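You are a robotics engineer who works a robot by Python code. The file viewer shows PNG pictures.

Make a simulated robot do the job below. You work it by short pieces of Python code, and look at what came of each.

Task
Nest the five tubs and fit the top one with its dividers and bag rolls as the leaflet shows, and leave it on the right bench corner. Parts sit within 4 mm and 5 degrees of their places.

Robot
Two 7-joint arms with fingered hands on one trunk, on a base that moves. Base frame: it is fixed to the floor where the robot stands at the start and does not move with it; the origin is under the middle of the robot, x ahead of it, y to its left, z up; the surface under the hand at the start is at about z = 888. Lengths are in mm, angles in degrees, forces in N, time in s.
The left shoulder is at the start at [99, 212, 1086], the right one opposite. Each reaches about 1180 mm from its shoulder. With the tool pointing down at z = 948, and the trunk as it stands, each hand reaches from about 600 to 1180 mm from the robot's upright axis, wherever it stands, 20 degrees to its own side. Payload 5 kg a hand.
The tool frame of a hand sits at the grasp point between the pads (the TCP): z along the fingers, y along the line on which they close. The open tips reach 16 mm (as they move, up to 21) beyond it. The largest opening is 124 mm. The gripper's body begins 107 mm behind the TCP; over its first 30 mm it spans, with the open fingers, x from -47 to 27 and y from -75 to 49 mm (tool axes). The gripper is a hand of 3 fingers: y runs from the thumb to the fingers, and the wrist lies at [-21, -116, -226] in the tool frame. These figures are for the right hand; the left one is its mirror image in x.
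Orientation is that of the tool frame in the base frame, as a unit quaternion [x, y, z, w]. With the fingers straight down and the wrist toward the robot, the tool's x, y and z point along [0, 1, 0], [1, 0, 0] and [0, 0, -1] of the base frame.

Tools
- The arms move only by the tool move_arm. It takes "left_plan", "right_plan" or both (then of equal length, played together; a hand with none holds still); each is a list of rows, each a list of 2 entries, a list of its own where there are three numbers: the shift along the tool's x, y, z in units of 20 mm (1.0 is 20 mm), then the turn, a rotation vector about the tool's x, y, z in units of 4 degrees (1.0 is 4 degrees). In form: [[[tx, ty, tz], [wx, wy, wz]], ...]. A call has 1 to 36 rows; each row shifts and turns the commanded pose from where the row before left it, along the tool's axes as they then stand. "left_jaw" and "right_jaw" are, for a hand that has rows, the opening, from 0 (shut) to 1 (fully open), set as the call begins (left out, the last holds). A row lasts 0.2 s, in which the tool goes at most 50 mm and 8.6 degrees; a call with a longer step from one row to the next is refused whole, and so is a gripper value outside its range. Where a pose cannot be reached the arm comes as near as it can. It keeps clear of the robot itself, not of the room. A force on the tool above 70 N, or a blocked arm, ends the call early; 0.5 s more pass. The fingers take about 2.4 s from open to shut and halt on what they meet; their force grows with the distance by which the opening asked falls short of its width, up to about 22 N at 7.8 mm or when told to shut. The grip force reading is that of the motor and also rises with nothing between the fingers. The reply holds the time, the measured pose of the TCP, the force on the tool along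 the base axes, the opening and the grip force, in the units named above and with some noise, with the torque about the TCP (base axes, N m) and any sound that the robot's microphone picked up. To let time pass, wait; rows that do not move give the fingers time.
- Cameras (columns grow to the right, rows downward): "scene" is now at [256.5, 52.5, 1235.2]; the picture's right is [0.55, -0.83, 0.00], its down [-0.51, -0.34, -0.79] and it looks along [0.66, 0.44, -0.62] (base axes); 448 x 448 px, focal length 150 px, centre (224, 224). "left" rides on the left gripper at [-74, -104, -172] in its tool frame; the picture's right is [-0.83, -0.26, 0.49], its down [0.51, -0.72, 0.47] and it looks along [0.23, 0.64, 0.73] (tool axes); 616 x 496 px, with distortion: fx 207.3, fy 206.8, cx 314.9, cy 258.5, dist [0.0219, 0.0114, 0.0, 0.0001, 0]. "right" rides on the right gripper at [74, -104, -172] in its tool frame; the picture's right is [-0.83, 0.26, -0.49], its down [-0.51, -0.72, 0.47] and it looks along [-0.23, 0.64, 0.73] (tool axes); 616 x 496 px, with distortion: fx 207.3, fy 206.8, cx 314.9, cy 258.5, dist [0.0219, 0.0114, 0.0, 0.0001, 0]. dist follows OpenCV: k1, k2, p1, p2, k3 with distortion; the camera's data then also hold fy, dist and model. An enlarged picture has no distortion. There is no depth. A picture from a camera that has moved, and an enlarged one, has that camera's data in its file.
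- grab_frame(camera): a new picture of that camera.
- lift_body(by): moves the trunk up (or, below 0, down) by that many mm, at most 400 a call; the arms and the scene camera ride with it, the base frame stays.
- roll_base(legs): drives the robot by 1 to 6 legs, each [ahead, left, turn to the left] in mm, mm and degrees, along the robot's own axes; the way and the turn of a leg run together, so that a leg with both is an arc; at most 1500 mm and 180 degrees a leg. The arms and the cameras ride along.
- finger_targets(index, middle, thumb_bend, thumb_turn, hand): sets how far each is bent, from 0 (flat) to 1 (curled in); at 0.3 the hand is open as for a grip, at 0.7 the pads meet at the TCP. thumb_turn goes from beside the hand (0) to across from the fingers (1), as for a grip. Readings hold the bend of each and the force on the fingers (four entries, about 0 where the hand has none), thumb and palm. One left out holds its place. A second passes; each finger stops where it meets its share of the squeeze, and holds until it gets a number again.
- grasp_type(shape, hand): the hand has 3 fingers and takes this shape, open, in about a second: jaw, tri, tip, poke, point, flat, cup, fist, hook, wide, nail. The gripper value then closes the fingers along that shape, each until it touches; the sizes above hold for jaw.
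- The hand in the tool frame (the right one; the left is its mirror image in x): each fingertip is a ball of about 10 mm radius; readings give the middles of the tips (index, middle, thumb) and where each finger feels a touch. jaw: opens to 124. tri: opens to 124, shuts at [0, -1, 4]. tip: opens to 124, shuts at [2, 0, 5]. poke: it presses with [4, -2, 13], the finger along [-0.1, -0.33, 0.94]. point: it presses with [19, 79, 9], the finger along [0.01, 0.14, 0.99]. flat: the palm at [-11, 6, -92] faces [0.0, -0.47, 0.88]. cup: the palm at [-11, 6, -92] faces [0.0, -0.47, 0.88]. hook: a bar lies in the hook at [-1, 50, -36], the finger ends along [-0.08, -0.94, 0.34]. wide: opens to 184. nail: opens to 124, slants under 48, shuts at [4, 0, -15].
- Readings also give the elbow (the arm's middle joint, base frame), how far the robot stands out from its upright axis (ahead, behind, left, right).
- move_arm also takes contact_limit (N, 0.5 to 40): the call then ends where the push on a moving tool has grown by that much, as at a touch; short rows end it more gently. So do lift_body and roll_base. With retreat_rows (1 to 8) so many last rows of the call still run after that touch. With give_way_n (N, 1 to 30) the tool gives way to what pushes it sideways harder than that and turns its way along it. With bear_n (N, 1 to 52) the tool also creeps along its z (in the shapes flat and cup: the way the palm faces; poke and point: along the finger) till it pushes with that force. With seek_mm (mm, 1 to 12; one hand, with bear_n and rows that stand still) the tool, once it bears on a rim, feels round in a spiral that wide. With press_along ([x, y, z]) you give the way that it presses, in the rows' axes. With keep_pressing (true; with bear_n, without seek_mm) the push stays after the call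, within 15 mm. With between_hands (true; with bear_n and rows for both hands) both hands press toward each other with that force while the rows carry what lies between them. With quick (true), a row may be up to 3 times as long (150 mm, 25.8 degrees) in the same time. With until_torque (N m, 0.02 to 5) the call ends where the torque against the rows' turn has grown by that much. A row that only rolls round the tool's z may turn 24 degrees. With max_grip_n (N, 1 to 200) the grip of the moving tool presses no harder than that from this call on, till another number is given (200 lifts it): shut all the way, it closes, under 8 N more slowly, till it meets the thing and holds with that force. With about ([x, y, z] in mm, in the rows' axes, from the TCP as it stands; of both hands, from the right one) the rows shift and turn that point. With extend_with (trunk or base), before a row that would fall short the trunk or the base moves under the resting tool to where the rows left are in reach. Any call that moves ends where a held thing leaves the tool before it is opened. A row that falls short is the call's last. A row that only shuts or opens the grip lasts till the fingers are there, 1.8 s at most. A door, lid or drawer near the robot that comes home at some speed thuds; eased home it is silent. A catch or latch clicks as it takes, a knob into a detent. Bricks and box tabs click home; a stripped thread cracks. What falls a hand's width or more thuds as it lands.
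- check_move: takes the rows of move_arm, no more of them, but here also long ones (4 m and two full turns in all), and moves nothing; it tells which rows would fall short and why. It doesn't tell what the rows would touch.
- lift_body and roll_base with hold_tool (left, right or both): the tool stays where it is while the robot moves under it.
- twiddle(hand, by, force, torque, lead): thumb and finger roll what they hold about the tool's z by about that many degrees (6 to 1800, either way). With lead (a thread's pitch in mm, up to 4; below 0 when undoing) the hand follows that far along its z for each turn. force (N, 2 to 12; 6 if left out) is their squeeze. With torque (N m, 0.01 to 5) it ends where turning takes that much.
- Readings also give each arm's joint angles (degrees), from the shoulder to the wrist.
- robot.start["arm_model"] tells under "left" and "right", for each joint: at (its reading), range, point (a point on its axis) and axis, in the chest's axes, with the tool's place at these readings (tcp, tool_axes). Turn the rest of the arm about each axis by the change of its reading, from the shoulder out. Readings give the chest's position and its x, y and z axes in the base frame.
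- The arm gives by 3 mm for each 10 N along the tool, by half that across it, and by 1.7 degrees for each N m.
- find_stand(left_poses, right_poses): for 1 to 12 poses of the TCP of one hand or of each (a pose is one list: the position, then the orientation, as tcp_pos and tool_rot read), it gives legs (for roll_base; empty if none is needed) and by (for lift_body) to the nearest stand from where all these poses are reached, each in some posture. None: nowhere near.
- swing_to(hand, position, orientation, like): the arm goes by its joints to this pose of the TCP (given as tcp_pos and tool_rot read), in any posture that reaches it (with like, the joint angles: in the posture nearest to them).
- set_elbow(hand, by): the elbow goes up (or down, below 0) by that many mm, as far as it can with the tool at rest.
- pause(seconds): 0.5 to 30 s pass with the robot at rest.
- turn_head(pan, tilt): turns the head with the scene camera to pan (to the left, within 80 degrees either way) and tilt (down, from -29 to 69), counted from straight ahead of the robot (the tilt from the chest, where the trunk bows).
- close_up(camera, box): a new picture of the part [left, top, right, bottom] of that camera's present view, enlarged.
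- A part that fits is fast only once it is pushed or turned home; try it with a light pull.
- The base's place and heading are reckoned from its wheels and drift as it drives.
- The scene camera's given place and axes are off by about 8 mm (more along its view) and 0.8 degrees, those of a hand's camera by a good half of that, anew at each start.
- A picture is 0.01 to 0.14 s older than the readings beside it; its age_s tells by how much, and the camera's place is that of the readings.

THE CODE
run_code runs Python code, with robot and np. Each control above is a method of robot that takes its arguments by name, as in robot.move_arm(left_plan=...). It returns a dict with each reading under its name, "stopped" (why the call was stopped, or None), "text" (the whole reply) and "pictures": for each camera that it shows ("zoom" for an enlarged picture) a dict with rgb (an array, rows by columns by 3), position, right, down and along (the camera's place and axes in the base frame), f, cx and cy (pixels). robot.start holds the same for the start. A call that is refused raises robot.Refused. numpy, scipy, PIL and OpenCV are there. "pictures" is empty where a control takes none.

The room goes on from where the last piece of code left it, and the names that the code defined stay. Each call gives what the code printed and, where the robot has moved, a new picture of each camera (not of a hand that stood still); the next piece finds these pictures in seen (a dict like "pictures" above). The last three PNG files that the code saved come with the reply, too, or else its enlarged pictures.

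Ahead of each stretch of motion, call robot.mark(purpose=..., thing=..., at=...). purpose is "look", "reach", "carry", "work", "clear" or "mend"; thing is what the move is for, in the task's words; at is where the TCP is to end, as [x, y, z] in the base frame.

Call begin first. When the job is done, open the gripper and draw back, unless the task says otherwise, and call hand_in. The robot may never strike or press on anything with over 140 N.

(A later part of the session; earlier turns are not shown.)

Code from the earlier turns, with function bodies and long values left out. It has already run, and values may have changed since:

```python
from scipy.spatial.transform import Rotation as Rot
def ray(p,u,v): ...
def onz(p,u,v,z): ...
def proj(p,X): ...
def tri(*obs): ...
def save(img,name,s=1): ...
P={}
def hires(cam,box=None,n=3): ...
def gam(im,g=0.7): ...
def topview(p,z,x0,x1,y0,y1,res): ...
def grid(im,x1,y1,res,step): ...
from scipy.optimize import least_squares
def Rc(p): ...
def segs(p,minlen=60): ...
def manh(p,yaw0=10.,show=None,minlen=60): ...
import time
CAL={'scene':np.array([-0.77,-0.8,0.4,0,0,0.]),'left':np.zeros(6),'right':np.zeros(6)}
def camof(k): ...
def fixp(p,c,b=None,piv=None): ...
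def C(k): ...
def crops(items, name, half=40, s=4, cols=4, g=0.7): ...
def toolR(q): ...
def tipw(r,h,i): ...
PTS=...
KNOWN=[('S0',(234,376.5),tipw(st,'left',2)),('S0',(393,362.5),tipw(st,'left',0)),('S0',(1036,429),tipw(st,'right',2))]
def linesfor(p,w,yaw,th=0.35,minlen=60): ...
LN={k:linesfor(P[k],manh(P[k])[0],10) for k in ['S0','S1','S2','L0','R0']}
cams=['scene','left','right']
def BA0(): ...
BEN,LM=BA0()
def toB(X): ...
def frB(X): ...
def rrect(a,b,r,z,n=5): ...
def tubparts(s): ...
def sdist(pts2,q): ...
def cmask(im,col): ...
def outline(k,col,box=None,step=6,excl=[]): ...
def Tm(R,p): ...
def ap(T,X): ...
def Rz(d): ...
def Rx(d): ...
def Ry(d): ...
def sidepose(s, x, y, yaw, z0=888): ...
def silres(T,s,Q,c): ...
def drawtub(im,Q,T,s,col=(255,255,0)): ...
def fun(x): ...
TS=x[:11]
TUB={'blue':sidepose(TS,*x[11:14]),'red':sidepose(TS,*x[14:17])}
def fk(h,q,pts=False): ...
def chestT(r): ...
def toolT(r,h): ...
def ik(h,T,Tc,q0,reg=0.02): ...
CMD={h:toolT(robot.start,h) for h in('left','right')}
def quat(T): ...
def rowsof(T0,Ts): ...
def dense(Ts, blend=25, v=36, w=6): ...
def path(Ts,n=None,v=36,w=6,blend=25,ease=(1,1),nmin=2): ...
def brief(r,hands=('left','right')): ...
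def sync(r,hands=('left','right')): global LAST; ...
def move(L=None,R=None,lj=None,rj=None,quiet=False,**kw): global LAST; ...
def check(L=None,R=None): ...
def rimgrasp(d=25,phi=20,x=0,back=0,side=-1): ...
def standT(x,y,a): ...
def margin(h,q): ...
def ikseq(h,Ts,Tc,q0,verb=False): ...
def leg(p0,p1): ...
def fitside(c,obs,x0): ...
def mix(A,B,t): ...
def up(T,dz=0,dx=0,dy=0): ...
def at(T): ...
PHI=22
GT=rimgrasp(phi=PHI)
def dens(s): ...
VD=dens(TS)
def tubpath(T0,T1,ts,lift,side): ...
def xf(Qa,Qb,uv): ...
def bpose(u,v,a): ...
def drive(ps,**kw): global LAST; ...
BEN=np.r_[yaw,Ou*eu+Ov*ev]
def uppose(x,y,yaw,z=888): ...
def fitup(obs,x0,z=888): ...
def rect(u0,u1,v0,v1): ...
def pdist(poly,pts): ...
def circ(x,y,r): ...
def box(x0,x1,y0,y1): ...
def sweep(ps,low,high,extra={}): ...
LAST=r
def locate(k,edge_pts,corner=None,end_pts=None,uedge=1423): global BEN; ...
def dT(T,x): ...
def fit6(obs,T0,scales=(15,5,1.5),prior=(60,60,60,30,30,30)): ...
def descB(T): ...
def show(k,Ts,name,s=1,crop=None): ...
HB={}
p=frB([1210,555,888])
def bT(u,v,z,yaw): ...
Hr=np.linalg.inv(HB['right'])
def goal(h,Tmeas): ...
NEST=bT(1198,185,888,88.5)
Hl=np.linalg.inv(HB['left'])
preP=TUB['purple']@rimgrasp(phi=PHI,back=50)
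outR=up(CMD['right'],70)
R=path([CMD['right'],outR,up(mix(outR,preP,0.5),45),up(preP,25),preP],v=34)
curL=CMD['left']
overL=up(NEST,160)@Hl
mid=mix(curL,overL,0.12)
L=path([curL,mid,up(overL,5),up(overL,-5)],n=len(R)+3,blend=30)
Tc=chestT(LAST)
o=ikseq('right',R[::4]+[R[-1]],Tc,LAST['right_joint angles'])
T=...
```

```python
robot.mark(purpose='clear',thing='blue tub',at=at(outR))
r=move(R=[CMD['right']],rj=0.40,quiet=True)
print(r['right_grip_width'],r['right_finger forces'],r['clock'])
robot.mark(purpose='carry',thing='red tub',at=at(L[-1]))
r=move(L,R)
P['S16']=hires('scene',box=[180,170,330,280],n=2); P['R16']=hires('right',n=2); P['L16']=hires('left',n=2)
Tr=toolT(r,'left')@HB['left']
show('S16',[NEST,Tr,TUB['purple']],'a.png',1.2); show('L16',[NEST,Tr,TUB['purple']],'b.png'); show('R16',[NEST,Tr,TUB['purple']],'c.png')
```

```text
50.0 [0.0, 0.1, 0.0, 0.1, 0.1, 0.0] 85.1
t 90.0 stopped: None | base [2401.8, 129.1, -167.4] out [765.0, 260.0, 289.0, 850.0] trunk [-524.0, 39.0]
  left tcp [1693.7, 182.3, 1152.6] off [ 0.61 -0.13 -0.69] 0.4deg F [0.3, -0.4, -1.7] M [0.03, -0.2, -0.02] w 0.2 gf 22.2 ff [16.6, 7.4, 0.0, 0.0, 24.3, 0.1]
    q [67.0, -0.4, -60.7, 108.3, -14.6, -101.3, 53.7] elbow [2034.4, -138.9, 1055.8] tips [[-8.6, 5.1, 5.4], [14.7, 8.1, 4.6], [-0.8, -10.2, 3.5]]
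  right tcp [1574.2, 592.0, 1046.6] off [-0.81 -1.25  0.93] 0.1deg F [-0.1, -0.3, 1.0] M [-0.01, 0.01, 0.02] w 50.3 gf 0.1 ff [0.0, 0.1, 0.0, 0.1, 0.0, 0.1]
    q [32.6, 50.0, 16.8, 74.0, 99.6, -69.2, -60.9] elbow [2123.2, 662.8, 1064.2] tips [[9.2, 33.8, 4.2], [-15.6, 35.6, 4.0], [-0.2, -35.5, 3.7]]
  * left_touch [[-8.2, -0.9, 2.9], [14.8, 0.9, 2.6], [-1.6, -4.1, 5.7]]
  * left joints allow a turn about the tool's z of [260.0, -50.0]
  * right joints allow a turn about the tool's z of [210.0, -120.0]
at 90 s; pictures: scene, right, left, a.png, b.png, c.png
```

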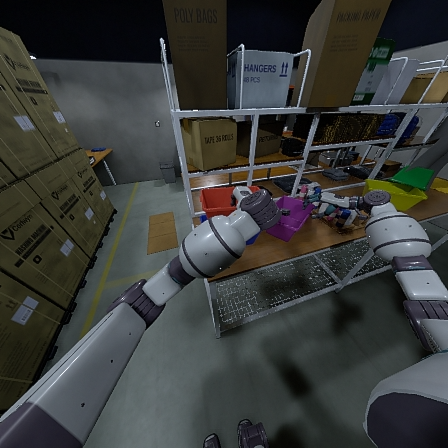

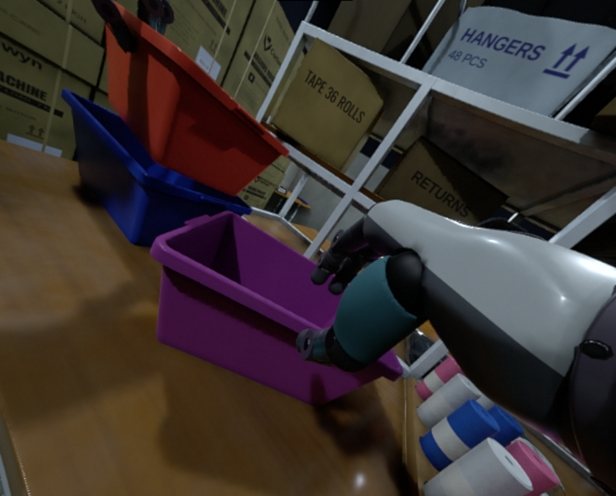

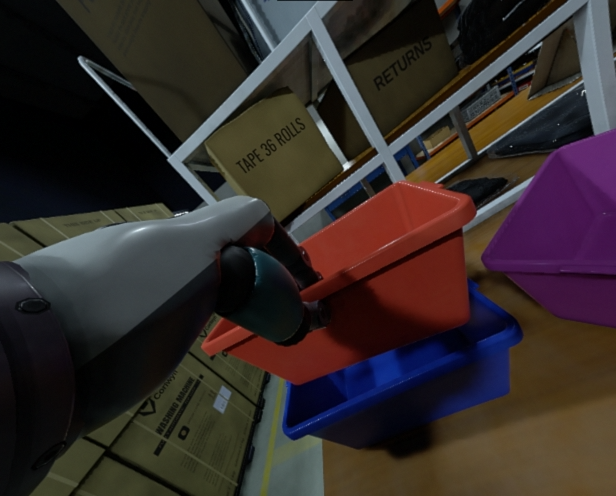

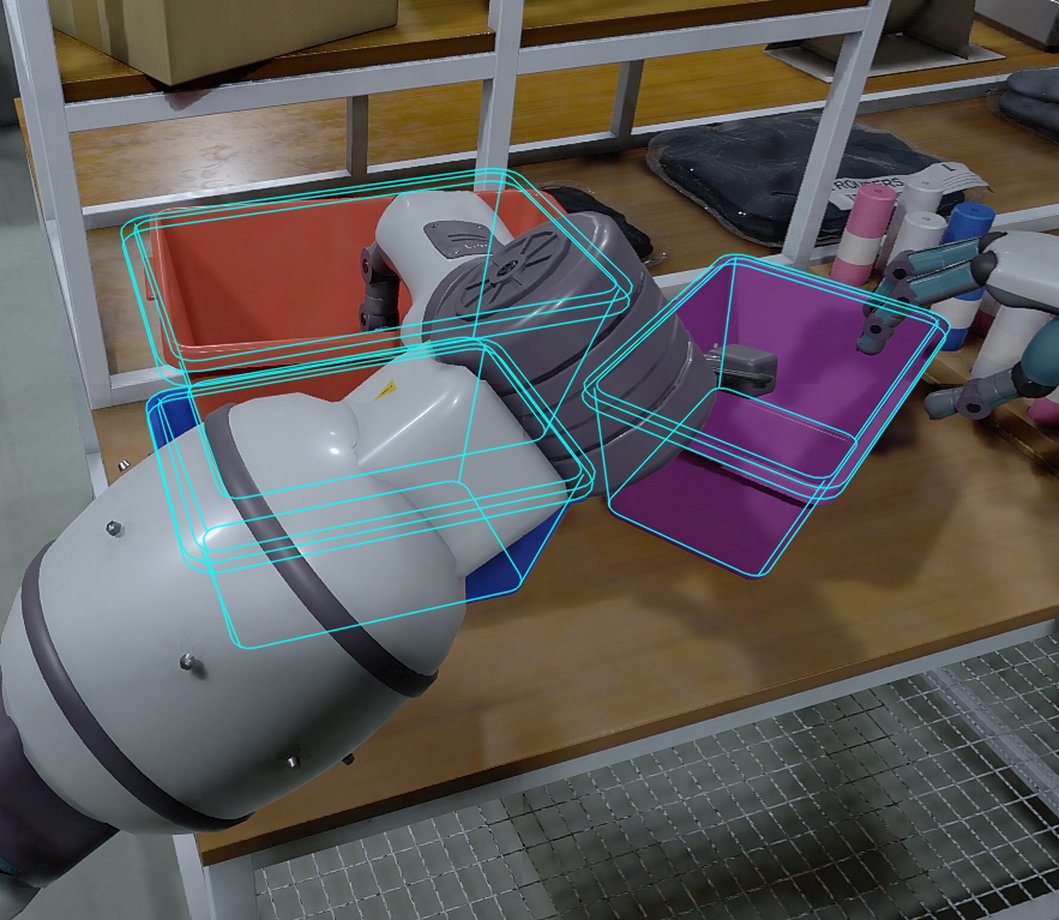

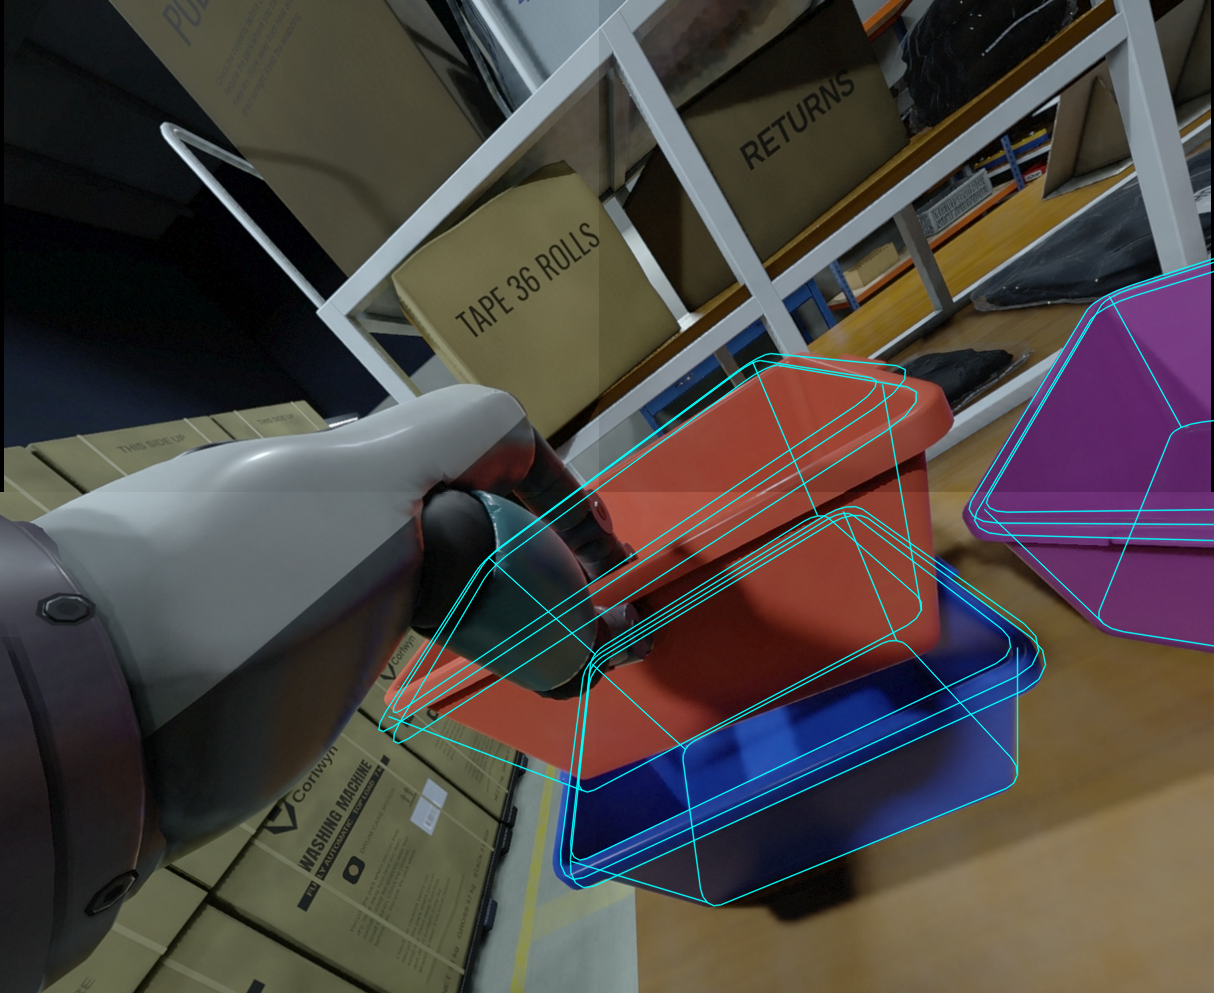

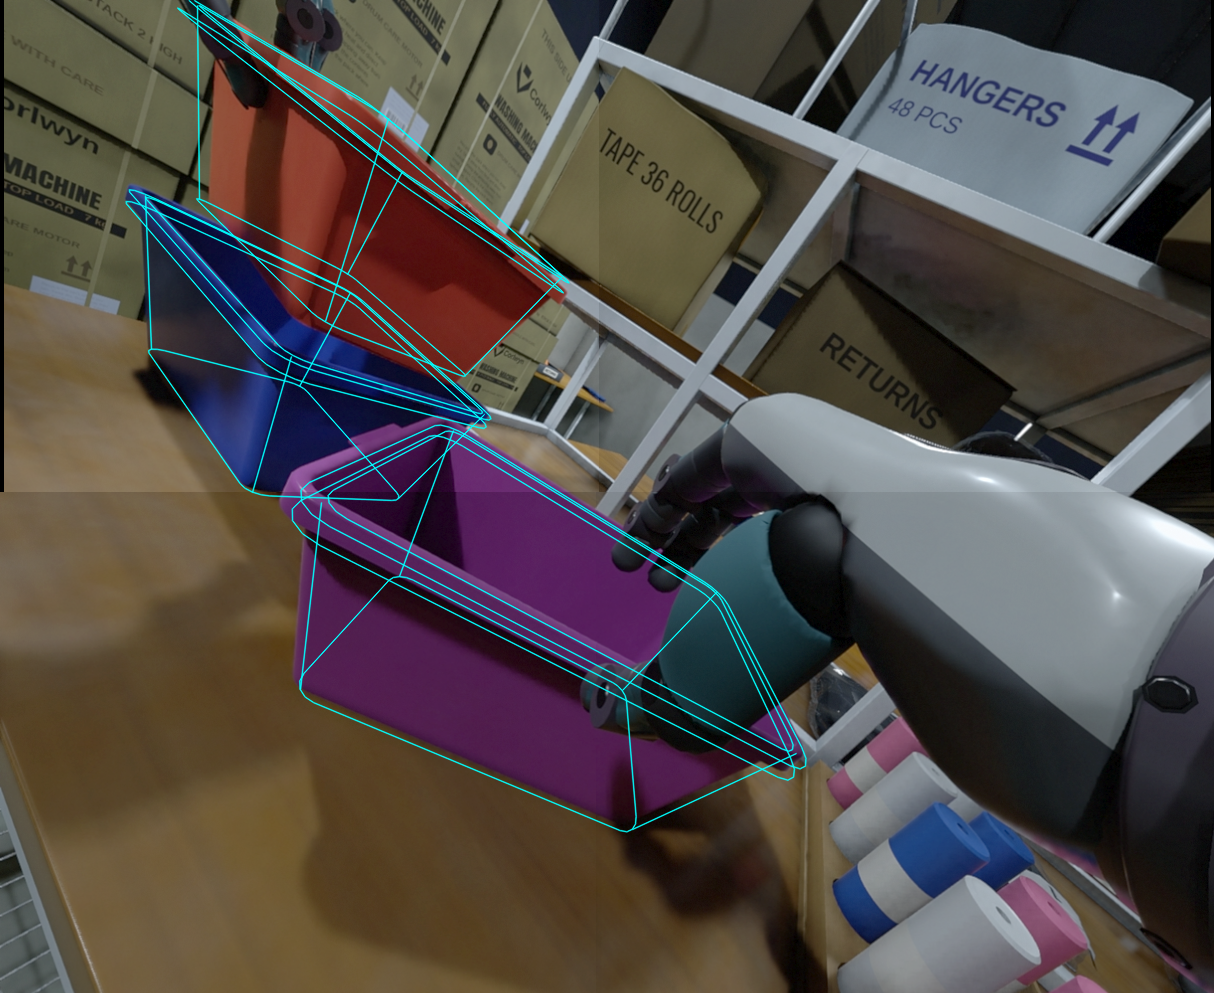

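```python
for k in ['L5','R5','L9','R9','L14','R14','R16','L16','R15','S4','S10','S14']:
    yaw0={'5':10.25,'9':10.25,'4':10.25,'10':10.25}.get(k[1:],14.7)
    print(k,manh(P[k],yaw0,minlen=45))
SETS={ # object: (kind, init, views)
'b0':('side',[555,395,65.8],[('S3z',outline('S3z','blue',(500,250,1100,700))),('L0',outline('L0','blue',(1100,450,1600,1060))),('R0',outline('R0','blue',(0,300,220,830)))]),
'r0':('side',[350.5,743,2.4],[('S3z',outline('S3z','red',(200,200,600,600),excl=[(535,380,600,600),(300,480,600,600)])),('L0',outline('L0','red',(570,970,1270,1438),excl=[(860,1000,1040,1190),(1150,1020,1300,1310)]))]),
'b1':('side',[562,398,66.4],[(k,outline(k,'blue')) for k in('S4z','S5','L5','R5')]+[('L4',outline('L4','blue',(1100,450,1600,1060))),('R4',outline('R4','blue',(0,300,240,830)))]),
'r1':('side',[352,745.7,3],[(k,outline(k,'red')) for k in('S5','L5','R5')]),
'p':('up',[1507,519,137.6],[('S14z',outline('S14z','purple',(920,250,1230,530))),('S15',outline('S15','purple',(470,110,800,410))),('S16',outline('S16','purple',(470,200,800,500))),('R14',outline('R14','purple',(700,640,1060,993))),('R15',outline('R15','purple')),('R16',outline('R16','purple',(250,400,830,850))),('L16',outline('L16','purple'))]),
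'b2':('up',[*NEST[:2,3],BEN[0]+88.5],[(k,outline(k,'blue',bx)) for k,bx in(('S16',(100,300,520,530)),('L16',None),('R16',(100,150,520,520)))]),
}
def poseof(kind,s,x): return sidepose(s,*x) if kind=='side' else uppose(*x)
def BA1(sets,iters=((8,10),(3,5),(1,3))):
    global TS
    names=list(sets); cal0={c:CAL[c].copy() for c in cams}
    x=np.r_[np.concatenate([CAL[c] for c in cams]),TS[:9],np.concatenate([sets[n][1] for n in names])]; ts0=TS.copy()
    def res(x,sel=None):
        cal={c:x[6*i:6*i+6] for i,c in enumerate(cams)}; s=np.r_[x[18:27],ts0[9:]]; out=[]
        for i,n in enumerate(names):
            T=poseof(sets[n][0],s,x[27+3*i:30+3*i])
            for j,(k,pts) in enumerate(sets[n][2]):
                q=pts if sel is None else pts[sel[n,j]]
                out.append(silres(T,s,fixp(P[k],cal[camof(k)]),q) if len(q) else np.zeros(0))
        return out,cal
    keys=[(n,j) for n in names for j in range(len(sets[n][2]))]
    for fs,gate in iters:
        o,_=res(x); sel={kk:np.abs(e)<gate*2 for kk,e in zip(keys,o)}
        def f(x):
            o,cal=res(x,sel)
            r=[e*min(1,np.sqrt(40/max(len(e),1))) for e in o]
            for c in cams:
                sd=np.array([.05,.08,.06,1,1,1]) if c=='scene' else np.array([.12,.12,.12,3,3,3])
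                r.append((cal[c]-cal0[c])/sd)
            r.append((x[18:27]-ts0[:9])/3)
            return np.concatenate(r)
        s=least_squares(f,x,loss='soft_l1',f_scale=fs,x_scale='jac',diff_step=None,max_nfev=15); x=s.x
    o,cal=res(x,sel)
    print({f'{n}:{sets[n][2][j][0]}':round(float(np.median(np.abs(e))),1) for (n,j),e in zip(keys,o) if len(e)})
    for c in cams: print(c,cal[c],'was',cal0[c])
    print(x[18:27],'was',ts0[:9])
    return cal,np.r_[x[18:27],ts0[9:]],{n:x[27+3*i:30+3*i] for i,n in enumerate(names)}
t0=time.time(); cal1,TS1,pos1=BA1(SETS); print(pos1,time.time()-t0)
```

```text
L5 (array([ 1.37, -0.97, -0.96]), array([ 0.21, -1.85,  0.54]), [0, 12, 3], np.float64(0.15382903074142407))
R5 (array([ 0.2 ,  0.3 , -0.62]), array([-0.07, -0.27,  0.66]), [11, 22, 12], np.float64(0.19533832984837718))
L9 (array([ 0.23, -0.37, -0.48]), array([-0.18, -0.55,  0.29]), [10, 36, 14], np.float64(0.15285611454163164))
R9 (array([ 0.35,  0.14, -0.33]), array([-0.29, -0.37,  0.17]), [12, 27, 24], np.float64(0.1384494805940667))
L14 (array([ 0.39,  0.04, -0.22]), array([ 0.13,  0.39, -0.19]), [45, 20, 31], np.float64(0.1834251522909884))
R14 (array([-0.19,  0.54, -0.4 ]), array([ 0.54,  0.14, -0.43]), [15, 16, 22], np.float64(0.16018349735956572))
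R16 (array([-0.13,  0.58, -0.21]), array([ 0.17,  0.39, -0.47]), [26, 19, 38], np.float64(0.15177977739777032))
L16 (array([ 0.52,  0.02, -0.35]), array([ 0.21,  0.55, -0.23]), [13, 28, 37], np.float64(0.19417318565666922))
R15 (array([-0.23,  0.58, -0.27]), array([ 0.46,  0.1 , -0.49]), [16, 32, 15], np.float64(0.18214071589937447))
S4 (array([-0.75, -0.58,  0.64]), array([0.64, 0.94, 0.11]), [22, 69, 74], np.float64(0.14861236233848585))
S10 (array([-0.75, -0.58,  0.65]), array([0.64, 0.94, 0.11]), [28, 71, 78], np.float64(0.16250914004683617))
S14 (array([-0.77, -0.08,  0.99]), array([-0.86, -0.73, -0.54]), [35, 52, 83], np.float64(0.13876948510936846))
{'b0:S3z': 0.7, 'b0:L0': 0.7, 'b0:R0': 1.3, 'r0:S3z': 0.4, 'r0:L0': 0.9, 'b1:S4z': 0.7, 'b1:S5': 0.6, 'b1:L5': 0.5, 'b1:R5': 1.0, 'b1:L4': 0.5, 'b1:R4': 0.7, 'r1:S5': 1.1, 'r1:L5': 0.8, 'r1:R5': 1.3, 'p:S14z': 0.6, 'p:S15': 0.5, 'p:S16': 0.5, 'p:R14': 1.1, 'p:R15': 1.5, 'p:R16': 0.8, 'p:L16': 0.8, 'b2:S16': 0.3, 'b2:L16': 0.7, 'b2:R16': 0.7}
scene [-0.56 -0.38  0.79 -5.92  2.71 -1.68] was [-0.77 -0.35  0.79 -4.74 -0.72 -0.39]
left [ 0.   -0.09 -0.29 -4.91 -2.9   2.75] was [ 0.26 -0.14 -0.33 -4.72 -1.46  4.48]
right [ 0.12  0.33 -0.3  -2.93 -2.44  0.86] was [-0.05  0.34 -0.39 -1.44 -6.75  2.1 ]
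[121.2   71.53 145.63  95.81 134.41   7.1   12.14  13.74  12.02] was [121.96  72.02 145.78  96.43 133.14   7.29  11.31  15.15  15.19]
{'b0': array([552.69, 393.82,  66.  ]), 'r0': array([347.58, 744.38,   2.4 ]), 'b1': array([558.7 , 397.45,  66.34]), 'r1': array([350.21, 744.82,   2.94]), 'p': array([1511.96,  515.03,  137.46]), 'b2': array([1603.18,  160.31,  102.52])} 14.68148684501648
at 90 s; pictures: none, as the robot has not moved
```

```python
STY={0:9.44,1:10.25,2:15.1}
LINES={k:(0,LN[k]) for k in ['S0','S1','S2','L0','R0']}
for k,st_ in [('S3',0),('S4',1),('R5',1),('L9',1),('R9',1),('L4',1),('R4',1),('S14',2),('L14',2),('R14',2),('R15',2),('L16',2),('R16',2)]:
    LINES[k]=(st_,linesfor(P[k],manh(P[k],STY[st_],minlen=45)[0],STY[st_],minlen=45))
def BA2(sets,cal0,ts0,iters=((2,4),(1,3))):
    names=list(sets); pn=list(PTS); ns=len(names)
    x=np.r_[np.concatenate([cal0[c] for c in cams]),ts0[:9],888,list(STY.values()),np.concatenate([sets[n][1] for n in names]),np.concatenate([LM[n] for n in pn])]
    i0=28+len(STY); i1=i0+3*ns
    def res(x,sel=None):
        cal={c:x[6*i:6*i+6] for i,c in enumerate(cams)}; s=np.r_[x[18:27],ts0[9:]]; out=[]
        for i,n in enumerate(names):
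            T=poseof(sets[n][0],s,x[i0+3*i:i0+3+3*i]); T[2,3]+=x[27]-888
            for j,(k,pts) in enumerate(sets[n][2]):
                q=pts if sel is None else pts[sel[n,j]]
                out.append(silres(T,s,fixp(P[k],cal[camof(k)]),q) if len(q) else np.zeros(0))
        return out,cal
    keys=[(n,j) for n in names for j in range(len(sets[n][2]))]
    for fs,gate in iters:
        o,_=res(x); sel={kk:np.abs(e)<gate*2 for kk,e in zip(keys,o)}
        def f(x):
            o,cal=res(x,sel)
            r=[e*min(1,np.sqrt(30/max(len(e),1))) for e in o]
            for k,(st_,(n,ax,wt,_)) in LINES.items():
                r.append(((n@Rc(fixp(P[k],cal[camof(k)])).T)@Rz(x[28+st_]))[np.arange(len(n)),ax]*57.3*wt/0.3)
            Q={k:fixp(P[k],cal[camof(k)]) for k in ['S0','S1','S2','L0','R0']}
            for n,Xi in zip(pn,x[i1:].reshape(-1,3)):
                for k,uv in PTS[n][0].items(): r.append(proj(Q[k],Xi)[0]-uv)
                if PTS[n][1] is not None: r.append([(Xi[2]-PTS[n][1]-(x[27]-888 if PTS[n][1]>800 else 0))/PTS[n][2]])
            for k,uv,Xk in KNOWN: r.append((proj(Q[k],Xk)[0]-uv)/1.5)
            for c in cams:
                s_=1 if c=='scene' else 0.6
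                r.append(np.r_[cal[c][:3]/(0.6*s_),cal[c][3:]/(np.array([5,5,9])*s_)])
            r.append((x[18:27]-ts0[:9])/3); r.append([(x[27]-888)/3])
            return np.concatenate(r)
        s=least_squares(f,x,loss='soft_l1',f_scale=fs,x_scale='jac',max_nfev=10); x=s.x
    o,cal=res(x,sel)
    print({f'{n}:{sets[n][2][j][0]}':round(float(np.median(np.abs(e))),1) for (n,j),e in zip(keys,o) if len(e)})
    for c in cams: print(c,cal[c])
    print('shape',x[18:27],'z0',x[27],'yaws',x[28:i0])
    return cal,np.r_[x[18:27],ts0[9:]],{n:x[i0+3*i:i0+3+3*i] for i,n in enumerate(names)},x[27],x[28:i0]
for n in SETS: SETS[n]=(SETS[n][0],pos1[n],SETS[n][2])
t0=time.time(); cal2,TS2,pos2,Z0,yaws=BA2(SETS,cal1,TS1); print(pos2,time.time()-t0)
```

```text
{'b0:S3z': 0.8, 'b0:L0': 0.7, 'b0:R0': 1.4, 'r0:S3z': 0.6, 'r0:L0': 0.7, 'b1:S4z': 0.7, 'b1:S5': 0.6, 'b1:L5': 0.8, 'b1:R5': 0.5, 'b1:L4': 0.5, 'b1:R4': 0.7, 'r1:S5': 1.1, 'r1:L5': 0.8, 'r1:R5': 1.3, 'p:S14z': 0.7, 'p:S15': 0.5, 'p:S16': 0.5, 'p:R14': 1.2, 'p:R15': 1.5, 'p:R16': 1.1, 'p:L16': 0.9, 'b2:S16': 0.3, 'b2:L16': 0.7, 'b2:R16': 1.1}
scene [-0.72 -0.32  0.81 -6.31 -0.33 -1.49]
left [ 0.23 -0.14 -0.35 -4.71 -1.68  2.  ]
right [ 0.02  0.35 -0.34 -2.73 -4.07 -0.1 ]
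shape [121.11  71.42 145.43  95.57 134.09   7.17  12.36  13.77  12.17] z0 889.5686667579067 yaws [ 9.42  9.97 15.01]
{'b0': array([552.69, 393.91,  65.95]), 'r0': array([348.18, 743.2 ,   2.42]), 'b1': array([558.68, 397.68,  66.28]), 'r1': array([351.01, 745.  ,   2.82]), 'p': array([1513.1 ,  514.99,  137.41]), 'b2': array([1603.83,  160.74,  102.43])} 24.232648611068726
at 90 s; pictures: none, as the robot has not moved
```

```python
CAL.update(cal2); TS=TS2; ZB=889.5; VD=dens(TS); GT=rimgrasp(phi=PHI)
NEST=uppose(*pos2['b2'],ZB); TUB['purple']=uppose(*pos2['p'],ZB)
locate('S14',[(612,828),(1100,690),(1315,629)],end_pts=[(612,828)])
obs=[('S16',outline('S16','red',(100,140,520,380))),('L16',outline('L16','red')),('R16',outline('R16','red',(150,0,600,400)))]
Tr=fit6(obs,toolT(LAST,'left')@HB['left']); print(np.linalg.inv(NEST)@Tr)
HB['left']=np.linalg.inv(toolT(LAST,'left'))@Tr
print('thumb in tub',ap(np.linalg.inv(HB['left']),np.array(LAST['left_fingertips'])))
save(np.hstack([show('L16',[NEST,Tr,TUB['purple']],None),show('R16',[NEST,Tr,TUB['purple']],None)]),'b.png',0.7)
```

```text
BEN [  14.61  484.94 -320.37] robot [1968.25  -48.64] 177.98783693612606 res [-0.08  0.2  -0.12]
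fit [ 4.91 -6.3  -2.9  -1.21  2.66 -5.34] med 1.21 inl 0.63
[[  1.     0.08   0.04   8.02]
 [ -0.08   1.     0.02  -2.86]
 [ -0.04  -0.02   1.   150.29]
 [  0.     0.     0.     1.  ]]
thumb in tub [[  4.33 -84.06 108.93]
 [-19.02 -83.74 111.58]
 [ -2.45 -98.7  102.74]]
at 90 s; pictures: b.png
```

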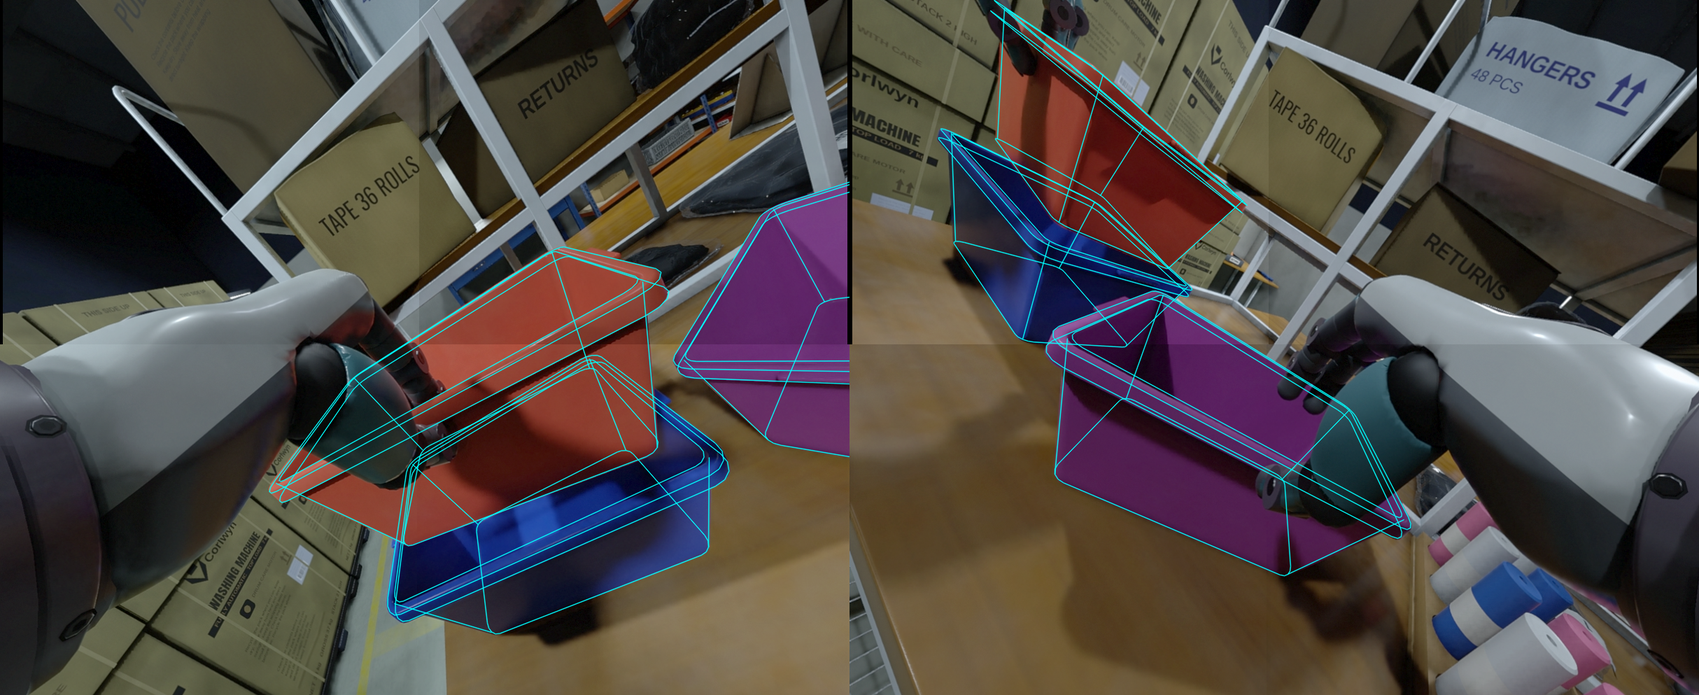

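```python
Hl=np.linalg.inv(HB['left'])
GTp=rimgrasp(d=23,phi=20)
L=path([CMD['left'],goal('left',up(NEST,115)@Hl),goal('left',up(NEST,46)@Hl)],v=15,w=3,blend=12)
R=path([CMD['right'],goal('right',TUB['purple']@GTp)],n=len(L))
t=check(L,R); print(len(L),t[:60])
if t.startswith('every'):
    robot.mark(purpose='carry',thing='red tub',at=at(L[-1]))
    r=move(L,R)
```

```text
10 every row is in reach
left fingertips at the last pose, as n
t 92.6 stopped: None | base [2401.8, 129.2, -167.4] out [767.0, 260.0, 291.0, 838.0] trunk [-524.0, 39.0]
  left tcp [1693.6, 176.7, 1047.9] off [-0.13 -0.32  0.65] 0.5deg F [-0.9, -0.4, -2.4] M [0.04, -0.23, 0.0] w 0.2 gf 21.8 ff [16.7, 7.1, 0.0, 0.1, 24.3, 0.1]
    q [59.8, 2.0, -65.3, 104.8, -22.5, -96.1, 62.7] elbow [2075.0, -148.2, 1010.4] tips [[-8.6, 5.1, 5.4], [13.8, 7.8, 4.3], [-0.8, -10.2, 3.5]]
  right tcp [1574.7, 583.0, 1001.4] off [-0.62 -0.05  1.33] 0.1deg F [0.0, 0.2, -1.0] M [-0.02, 0.0, -0.01] w 50.3 gf 0.1 ff [0.0, 0.0, 0.0, 0.0, 0.1, 0.0]
    q [31.6, 48.3, 15.4, 73.1, 97.8, -68.0, -62.6] elbow [2125.5, 652.0, 1052.8] tips [[9.2, 33.8, 4.2], [-15.6, 35.6, 4.0], [-0.2, -35.5, 3.7]]
  * left_touch [[-7.6, -0.4, 3.0], [14.9, 1.5, 1.8], [-2.1, -3.7, 6.1]]
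  * left joints allow a turn about the tool's z of [270.0, -60.0]
  * right joints allow a turn about the tool's z of [210.0, -120.0]
at 93 s; pictures: scene, right, left
```

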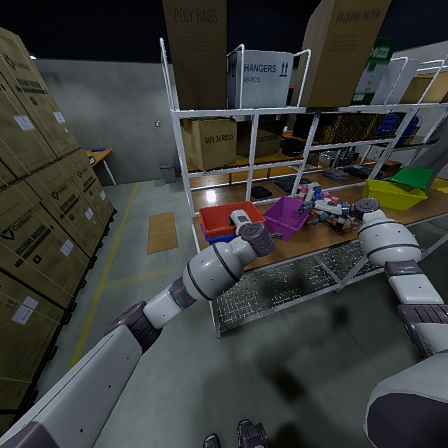

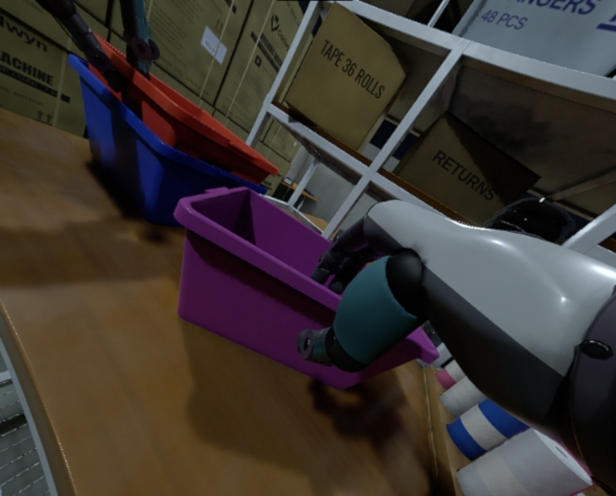

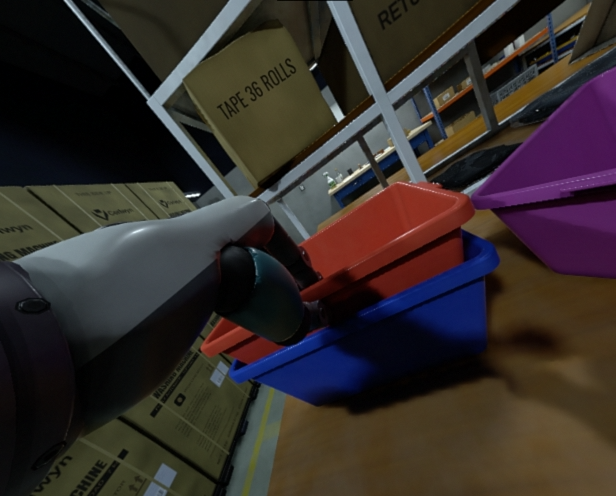

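```python
robot.mark(purpose='clear',thing='red tub',at=at(CMD['left']))
r=move([CMD['left']],[CMD['right']],lj=0.40,rj=0)
P['L17']=hires('left',n=2); P['R17']=hires('right',box=[40,20,300,230],n=1); P['S17']=hires('scene',box=[190,185,290,265],n=1)
save(gam(P['L17']),'a.png'); save(gam(P['R17']),'b.png',1.3); save(gam(P['S17']),'c.png',1.5)
```

```text
t 95.3 stopped: None | base [2401.8, 129.2, -167.4] out [755.0, 260.0, 291.0, 838.0] trunk [-524.0, 39.0]
  left tcp [1691.8, 177.1, 1047.5] off [-1.93  0.08  0.25] 0.3deg F [0.0, 0.2, -0.2] M [0.02, 0.01, -0.02] w 51.0 gf 0.0 ff [0.0, 0.0, 0.0, 0.1, 0.0, 0.0]
    q [59.8, 1.7, -65.4, 104.5, -22.8, -96.5, 62.9] elbow [2075.0, -148.7, 1009.4] tips [[-8.4, 33.4, 5.1], [14.7, 33.3, 4.1], [0.1, -35.9, 3.1]]
  right tcp [1574.8, 583.1, 1001.1] off [-0.52  0.05  1.03] 0.1deg F [0.5, -0.5, 0.7] M [0.02, -0.02, 0.0] w 0.7 gf 22.1 ff [9.8, 4.1, 0.1, 0.1, 13.6, 0.0]
    q [31.6, 48.3, 15.3, 73.1, 97.8, -68.0, -62.6] elbow [2125.5, 652.0, 1052.8] tips [[7.5, 7.0, 5.0], [-16.0, 7.9, 4.3], [0.1, -10.8, 2.9]]
  * left_mean force [-0.09, -0.08, -0.39]
  * right_mean force [-0.16, 0.03, 0.12]
  * right_touch [[7.6, -0.2, 1.8], [-16.1, 0.0, 2.3], [0.1, -2.5, 5.9]]
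  * left joints allow a turn about the tool's z of [270.0, -60.0]
  * right joints allow a turn about the tool's z of [210.0, -120.0]
at 95 s; pictures: scene, right, left, a.png, b.png, c.png
```

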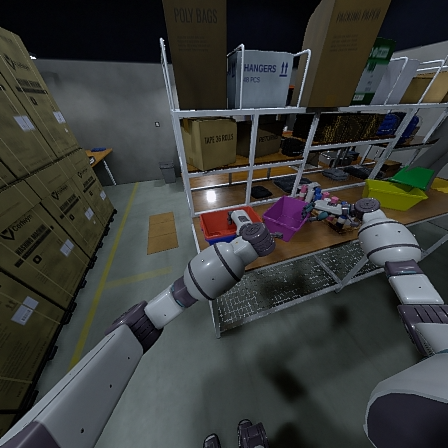

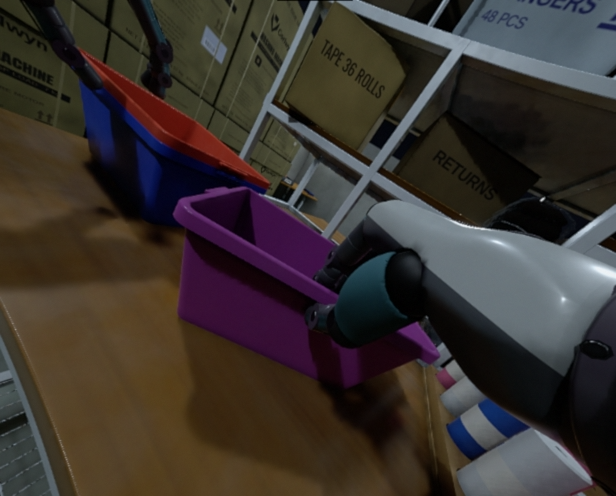

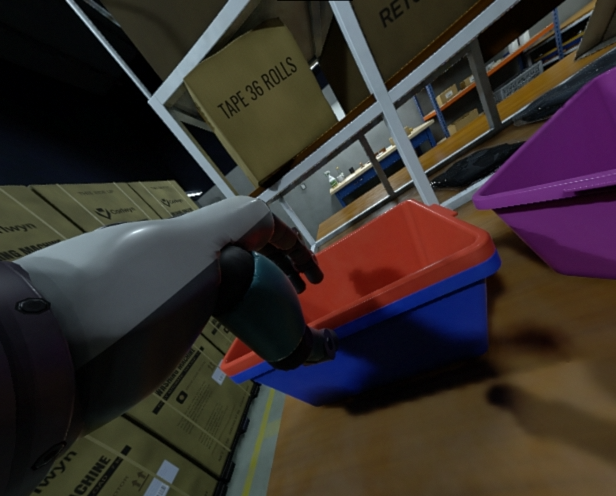

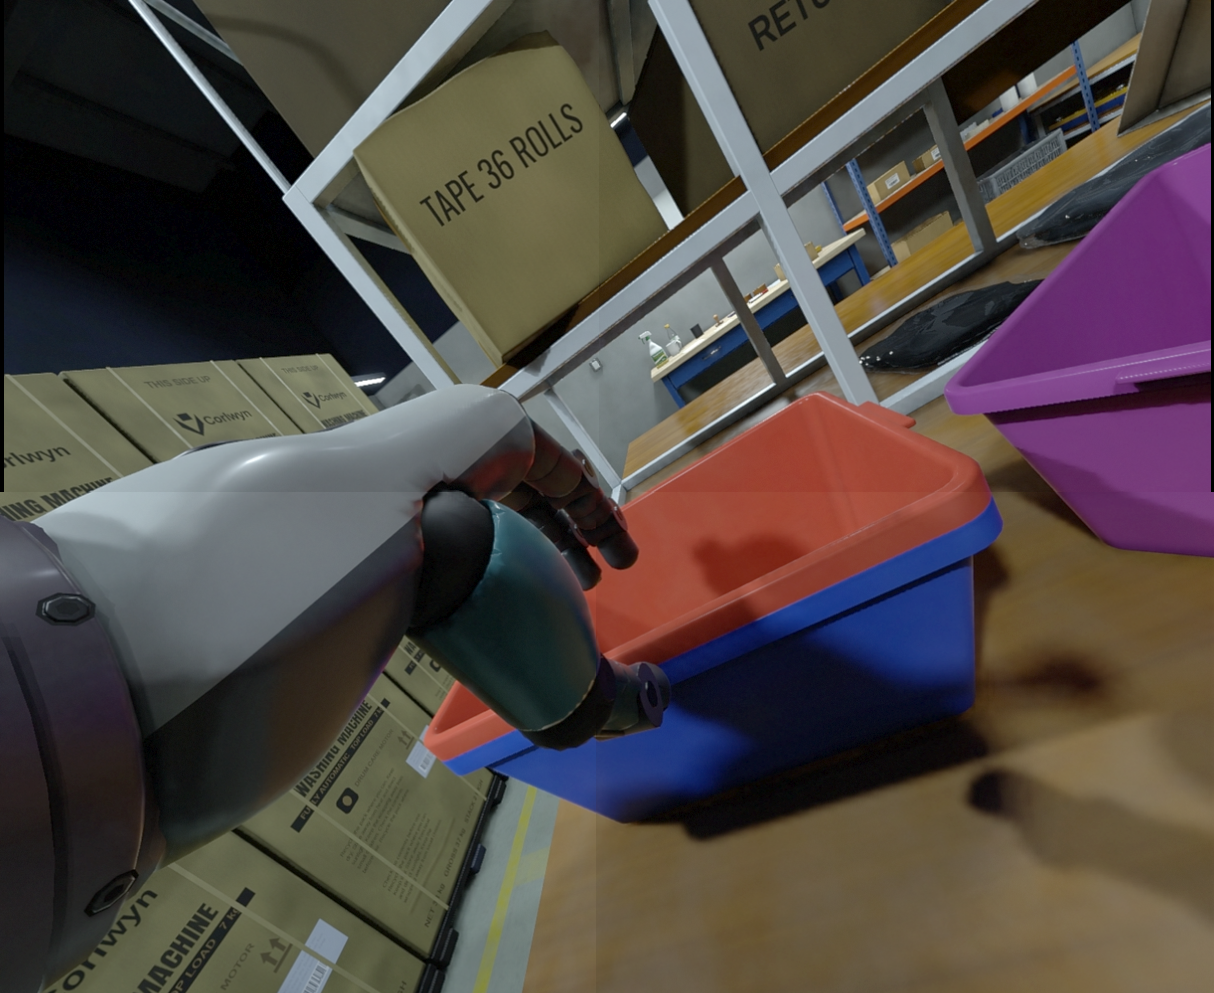

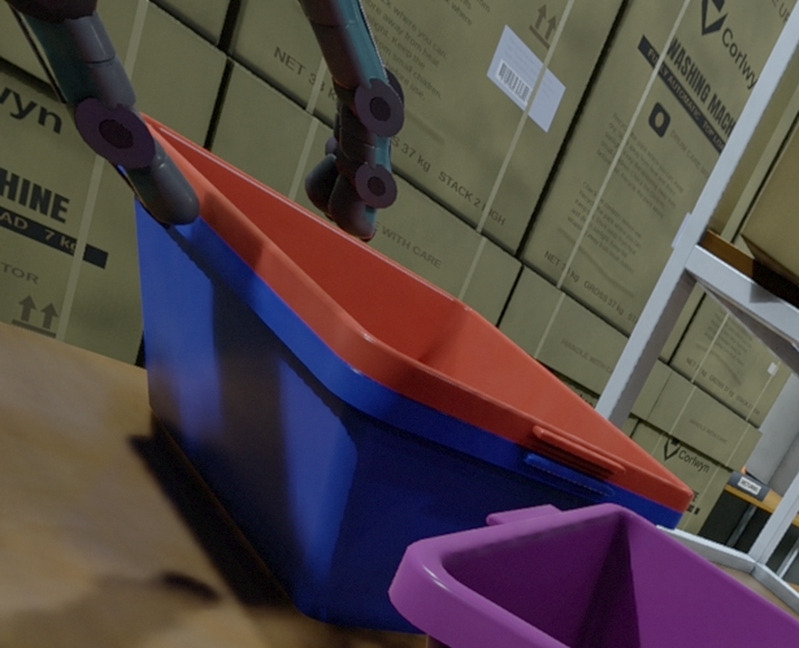

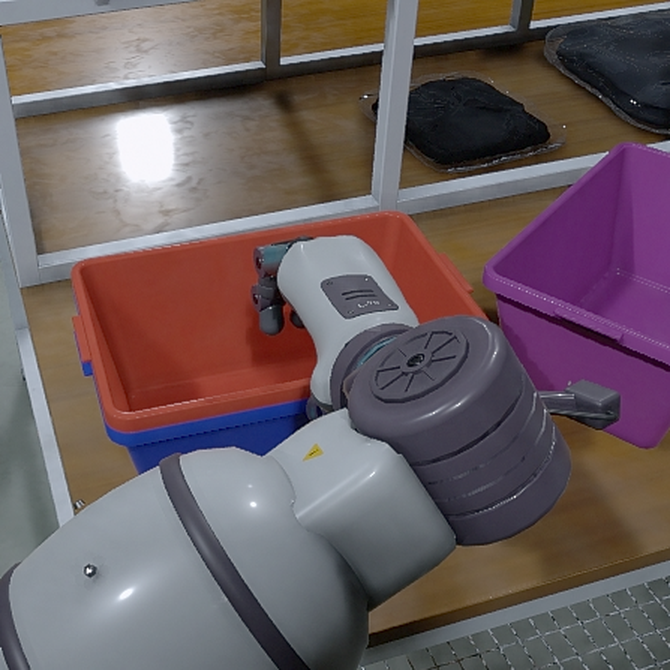

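```python
PITCH=12.4
B=standT(*LAST['robot x, y, heading'])
Tp=TUB['purple']; Hr=GTp@Tm(Rz(0),[0,0,0])
homeL=B@Tm(Rz(-90),[720,190,1055])@GT
L=path([CMD['left'],up(CMD['left'],55,*(-NEST[:2,1]*8)),up(mix(CMD['left'],homeL,0.5),45),homeL],v=36)
g=lambda T:goal('right',T@GTp)
over=up(NEST,PITCH+160)@Tm(Rz(-5),[4,0,0])
R=path([CMD['right'],g(up(Tp,178,*(Rz(BEN[0])[:2,1]*8))),g(up(over,6)),g(over)],v=30,w=5,blend=30)
print(len(L),len(R)); t=check(L+[L[-1]]*(len(R)-len(L)),R); print(t[:80])
for T,Tl in zip(R,L+[L[-1]]*20):
    X=toB(ap(T@np.linalg.inv(GTp),VD)); print(int(X[:,1].min()),int(X[:,2].min()),np.round(toB(Tl[:3,3])),end=' | ')
if t.startswith('every'):
    robot.mark(purpose='carry',thing='purple tub',at=at(R[-1]))
    r=move(L,R)
    P['S18']=hires('scene',box=[180,170,330,280],n=2); P['R18']=hires('right',n=2); P['L18']=hires('left',n=2)
    obs=[('S18',outline('S18','purple')),('L18',outline('L18','purple')),('R18',outline('R18','purple'))]
    Tr=fit6(obs,over); print(np.linalg.inv(NEST)@Tr); HB['right']=np.linalg.inv(toolT(LAST,'right'))@Tr
    print('tips in tub',ap(np.linalg.inv(HB['right']),np.array(LAST['right_fingertips'])))
    show('S18',[up(NEST,PITCH),Tr],'a.png'); save(np.hstack([show('L18',[up(NEST,PITCH),Tr],None),show('R18',[up(NEST,PITCH),Tr],None)]),'b.png',0.7)
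```

```text
16 24
every row is in reach
left fingertips at the last pose, as now bent (base frame)
367 894 [1296.  176. 1054.] | 367 912 [1299.  176. 1075.] | 369 941 [1303.  166. 1101.] | 370 969 [1305.  136. 1112.] | 371 998 [1307.  103. 1120.] | 372 1027 [1309.   70. 1129.] | 370 1052 [1311.   37. 1137.] | 356 1065 [1312.    4. 1145.] | 332 1066 [1315.  -29. 1151.] | 307 1066 [1318.  -63. 1154.] | 283 1066 [1321.  -97. 1156.] | 260 1066 [1324. -131. 1159.] | 237 1066 [1328. -165. 1161.] | 214 1066 [1330. -194. 1163.] | 192 1066 [1332. -211. 1164.] | 170 1066 [1332. -216. 1164.] | 148 1066 [1332. -216. 1164.] | 127 1066 [1332. -216. 1164.] | 106 1066 [1332. -216. 1164.] | 82 1066 [1332. -216. 1164.] | 54 1066 [1332. -216. 1164.] | 31 1065 [1332. -216. 1164.] | 19 1064 [1332. -216. 1164.] | 18 1060 [1332. -216. 1164.] | t 100.6 stopped: None | base [2401.8, 129.2, -167.4] out [719.0, 260.0, 644.0, 536.0] trunk [-524.0, 39.0]
  left tcp [1827.3, -190.7, 1164.3] off [-1.45  2.88 -0.18] 0.3deg F [-0.2, 0.0, -0.4] M [-0.01, 0.0, 0.02] w 51.1 gf 0.2 ff [0.0, 0.0, 0.1, 0.1, 0.0, 0.1]
    q [48.2, 47.7, -32.7, 140.2, 10.3, -83.2, 53.5] elbow [2290.4, -467.1, 1075.8] tips [[-8.4, 33.4, 5.1], [14.7, 33.3, 4.1], [0.1, -35.9, 3.1]]
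  right tcp [1693.2, 177.6, 1173.3] off [-0.09  1.6   0.98] 0.4deg F [0.5, 0.5, -2.8] M [0.04, -0.24, -0.02] w 0.3 gf 21.4 ff [14.2, 6.3, 0.0, 0.0, 21.1, 0.0]
    q [44.0, 31.0, -18.9, 133.2, 6.4, -88.5, 35.9] elbow [2047.7, 507.0, 989.8] tips [[7.4, 5.6, 4.8], [-14.6, 6.8, 4.8], [0.1, -10.8, 2.9]]
  * right_touch [[7.0, -0.5, 2.4], [-15.6, 0.6, 0.7], [-0.4, -4.1, 5.7]]
  * left joints allow a turn about the tool's z of [280.0, -100.0]
  * right joints allow a turn about the tool's z of [100.0, -260.0]
fit [ 1.39 -6.79 -7.59 -3.76 -0.69  1.24] med 1.55 inl 0.54
[[  1.     0.07  -0.01   4.79]
 [ -0.07   1.     0.07  -6.88]
 [  0.01  -0.07   1.   164.81]
 [  0.     0.     0.     1.  ]]
tips in tub [[ -8.01 -84.52 112.52]
 [ 14.01 -83.9  112.89]
 [ -1.06 -99.23 104.69]]
at 101 s; pictures: scene, right, left, a.png, b.png
```

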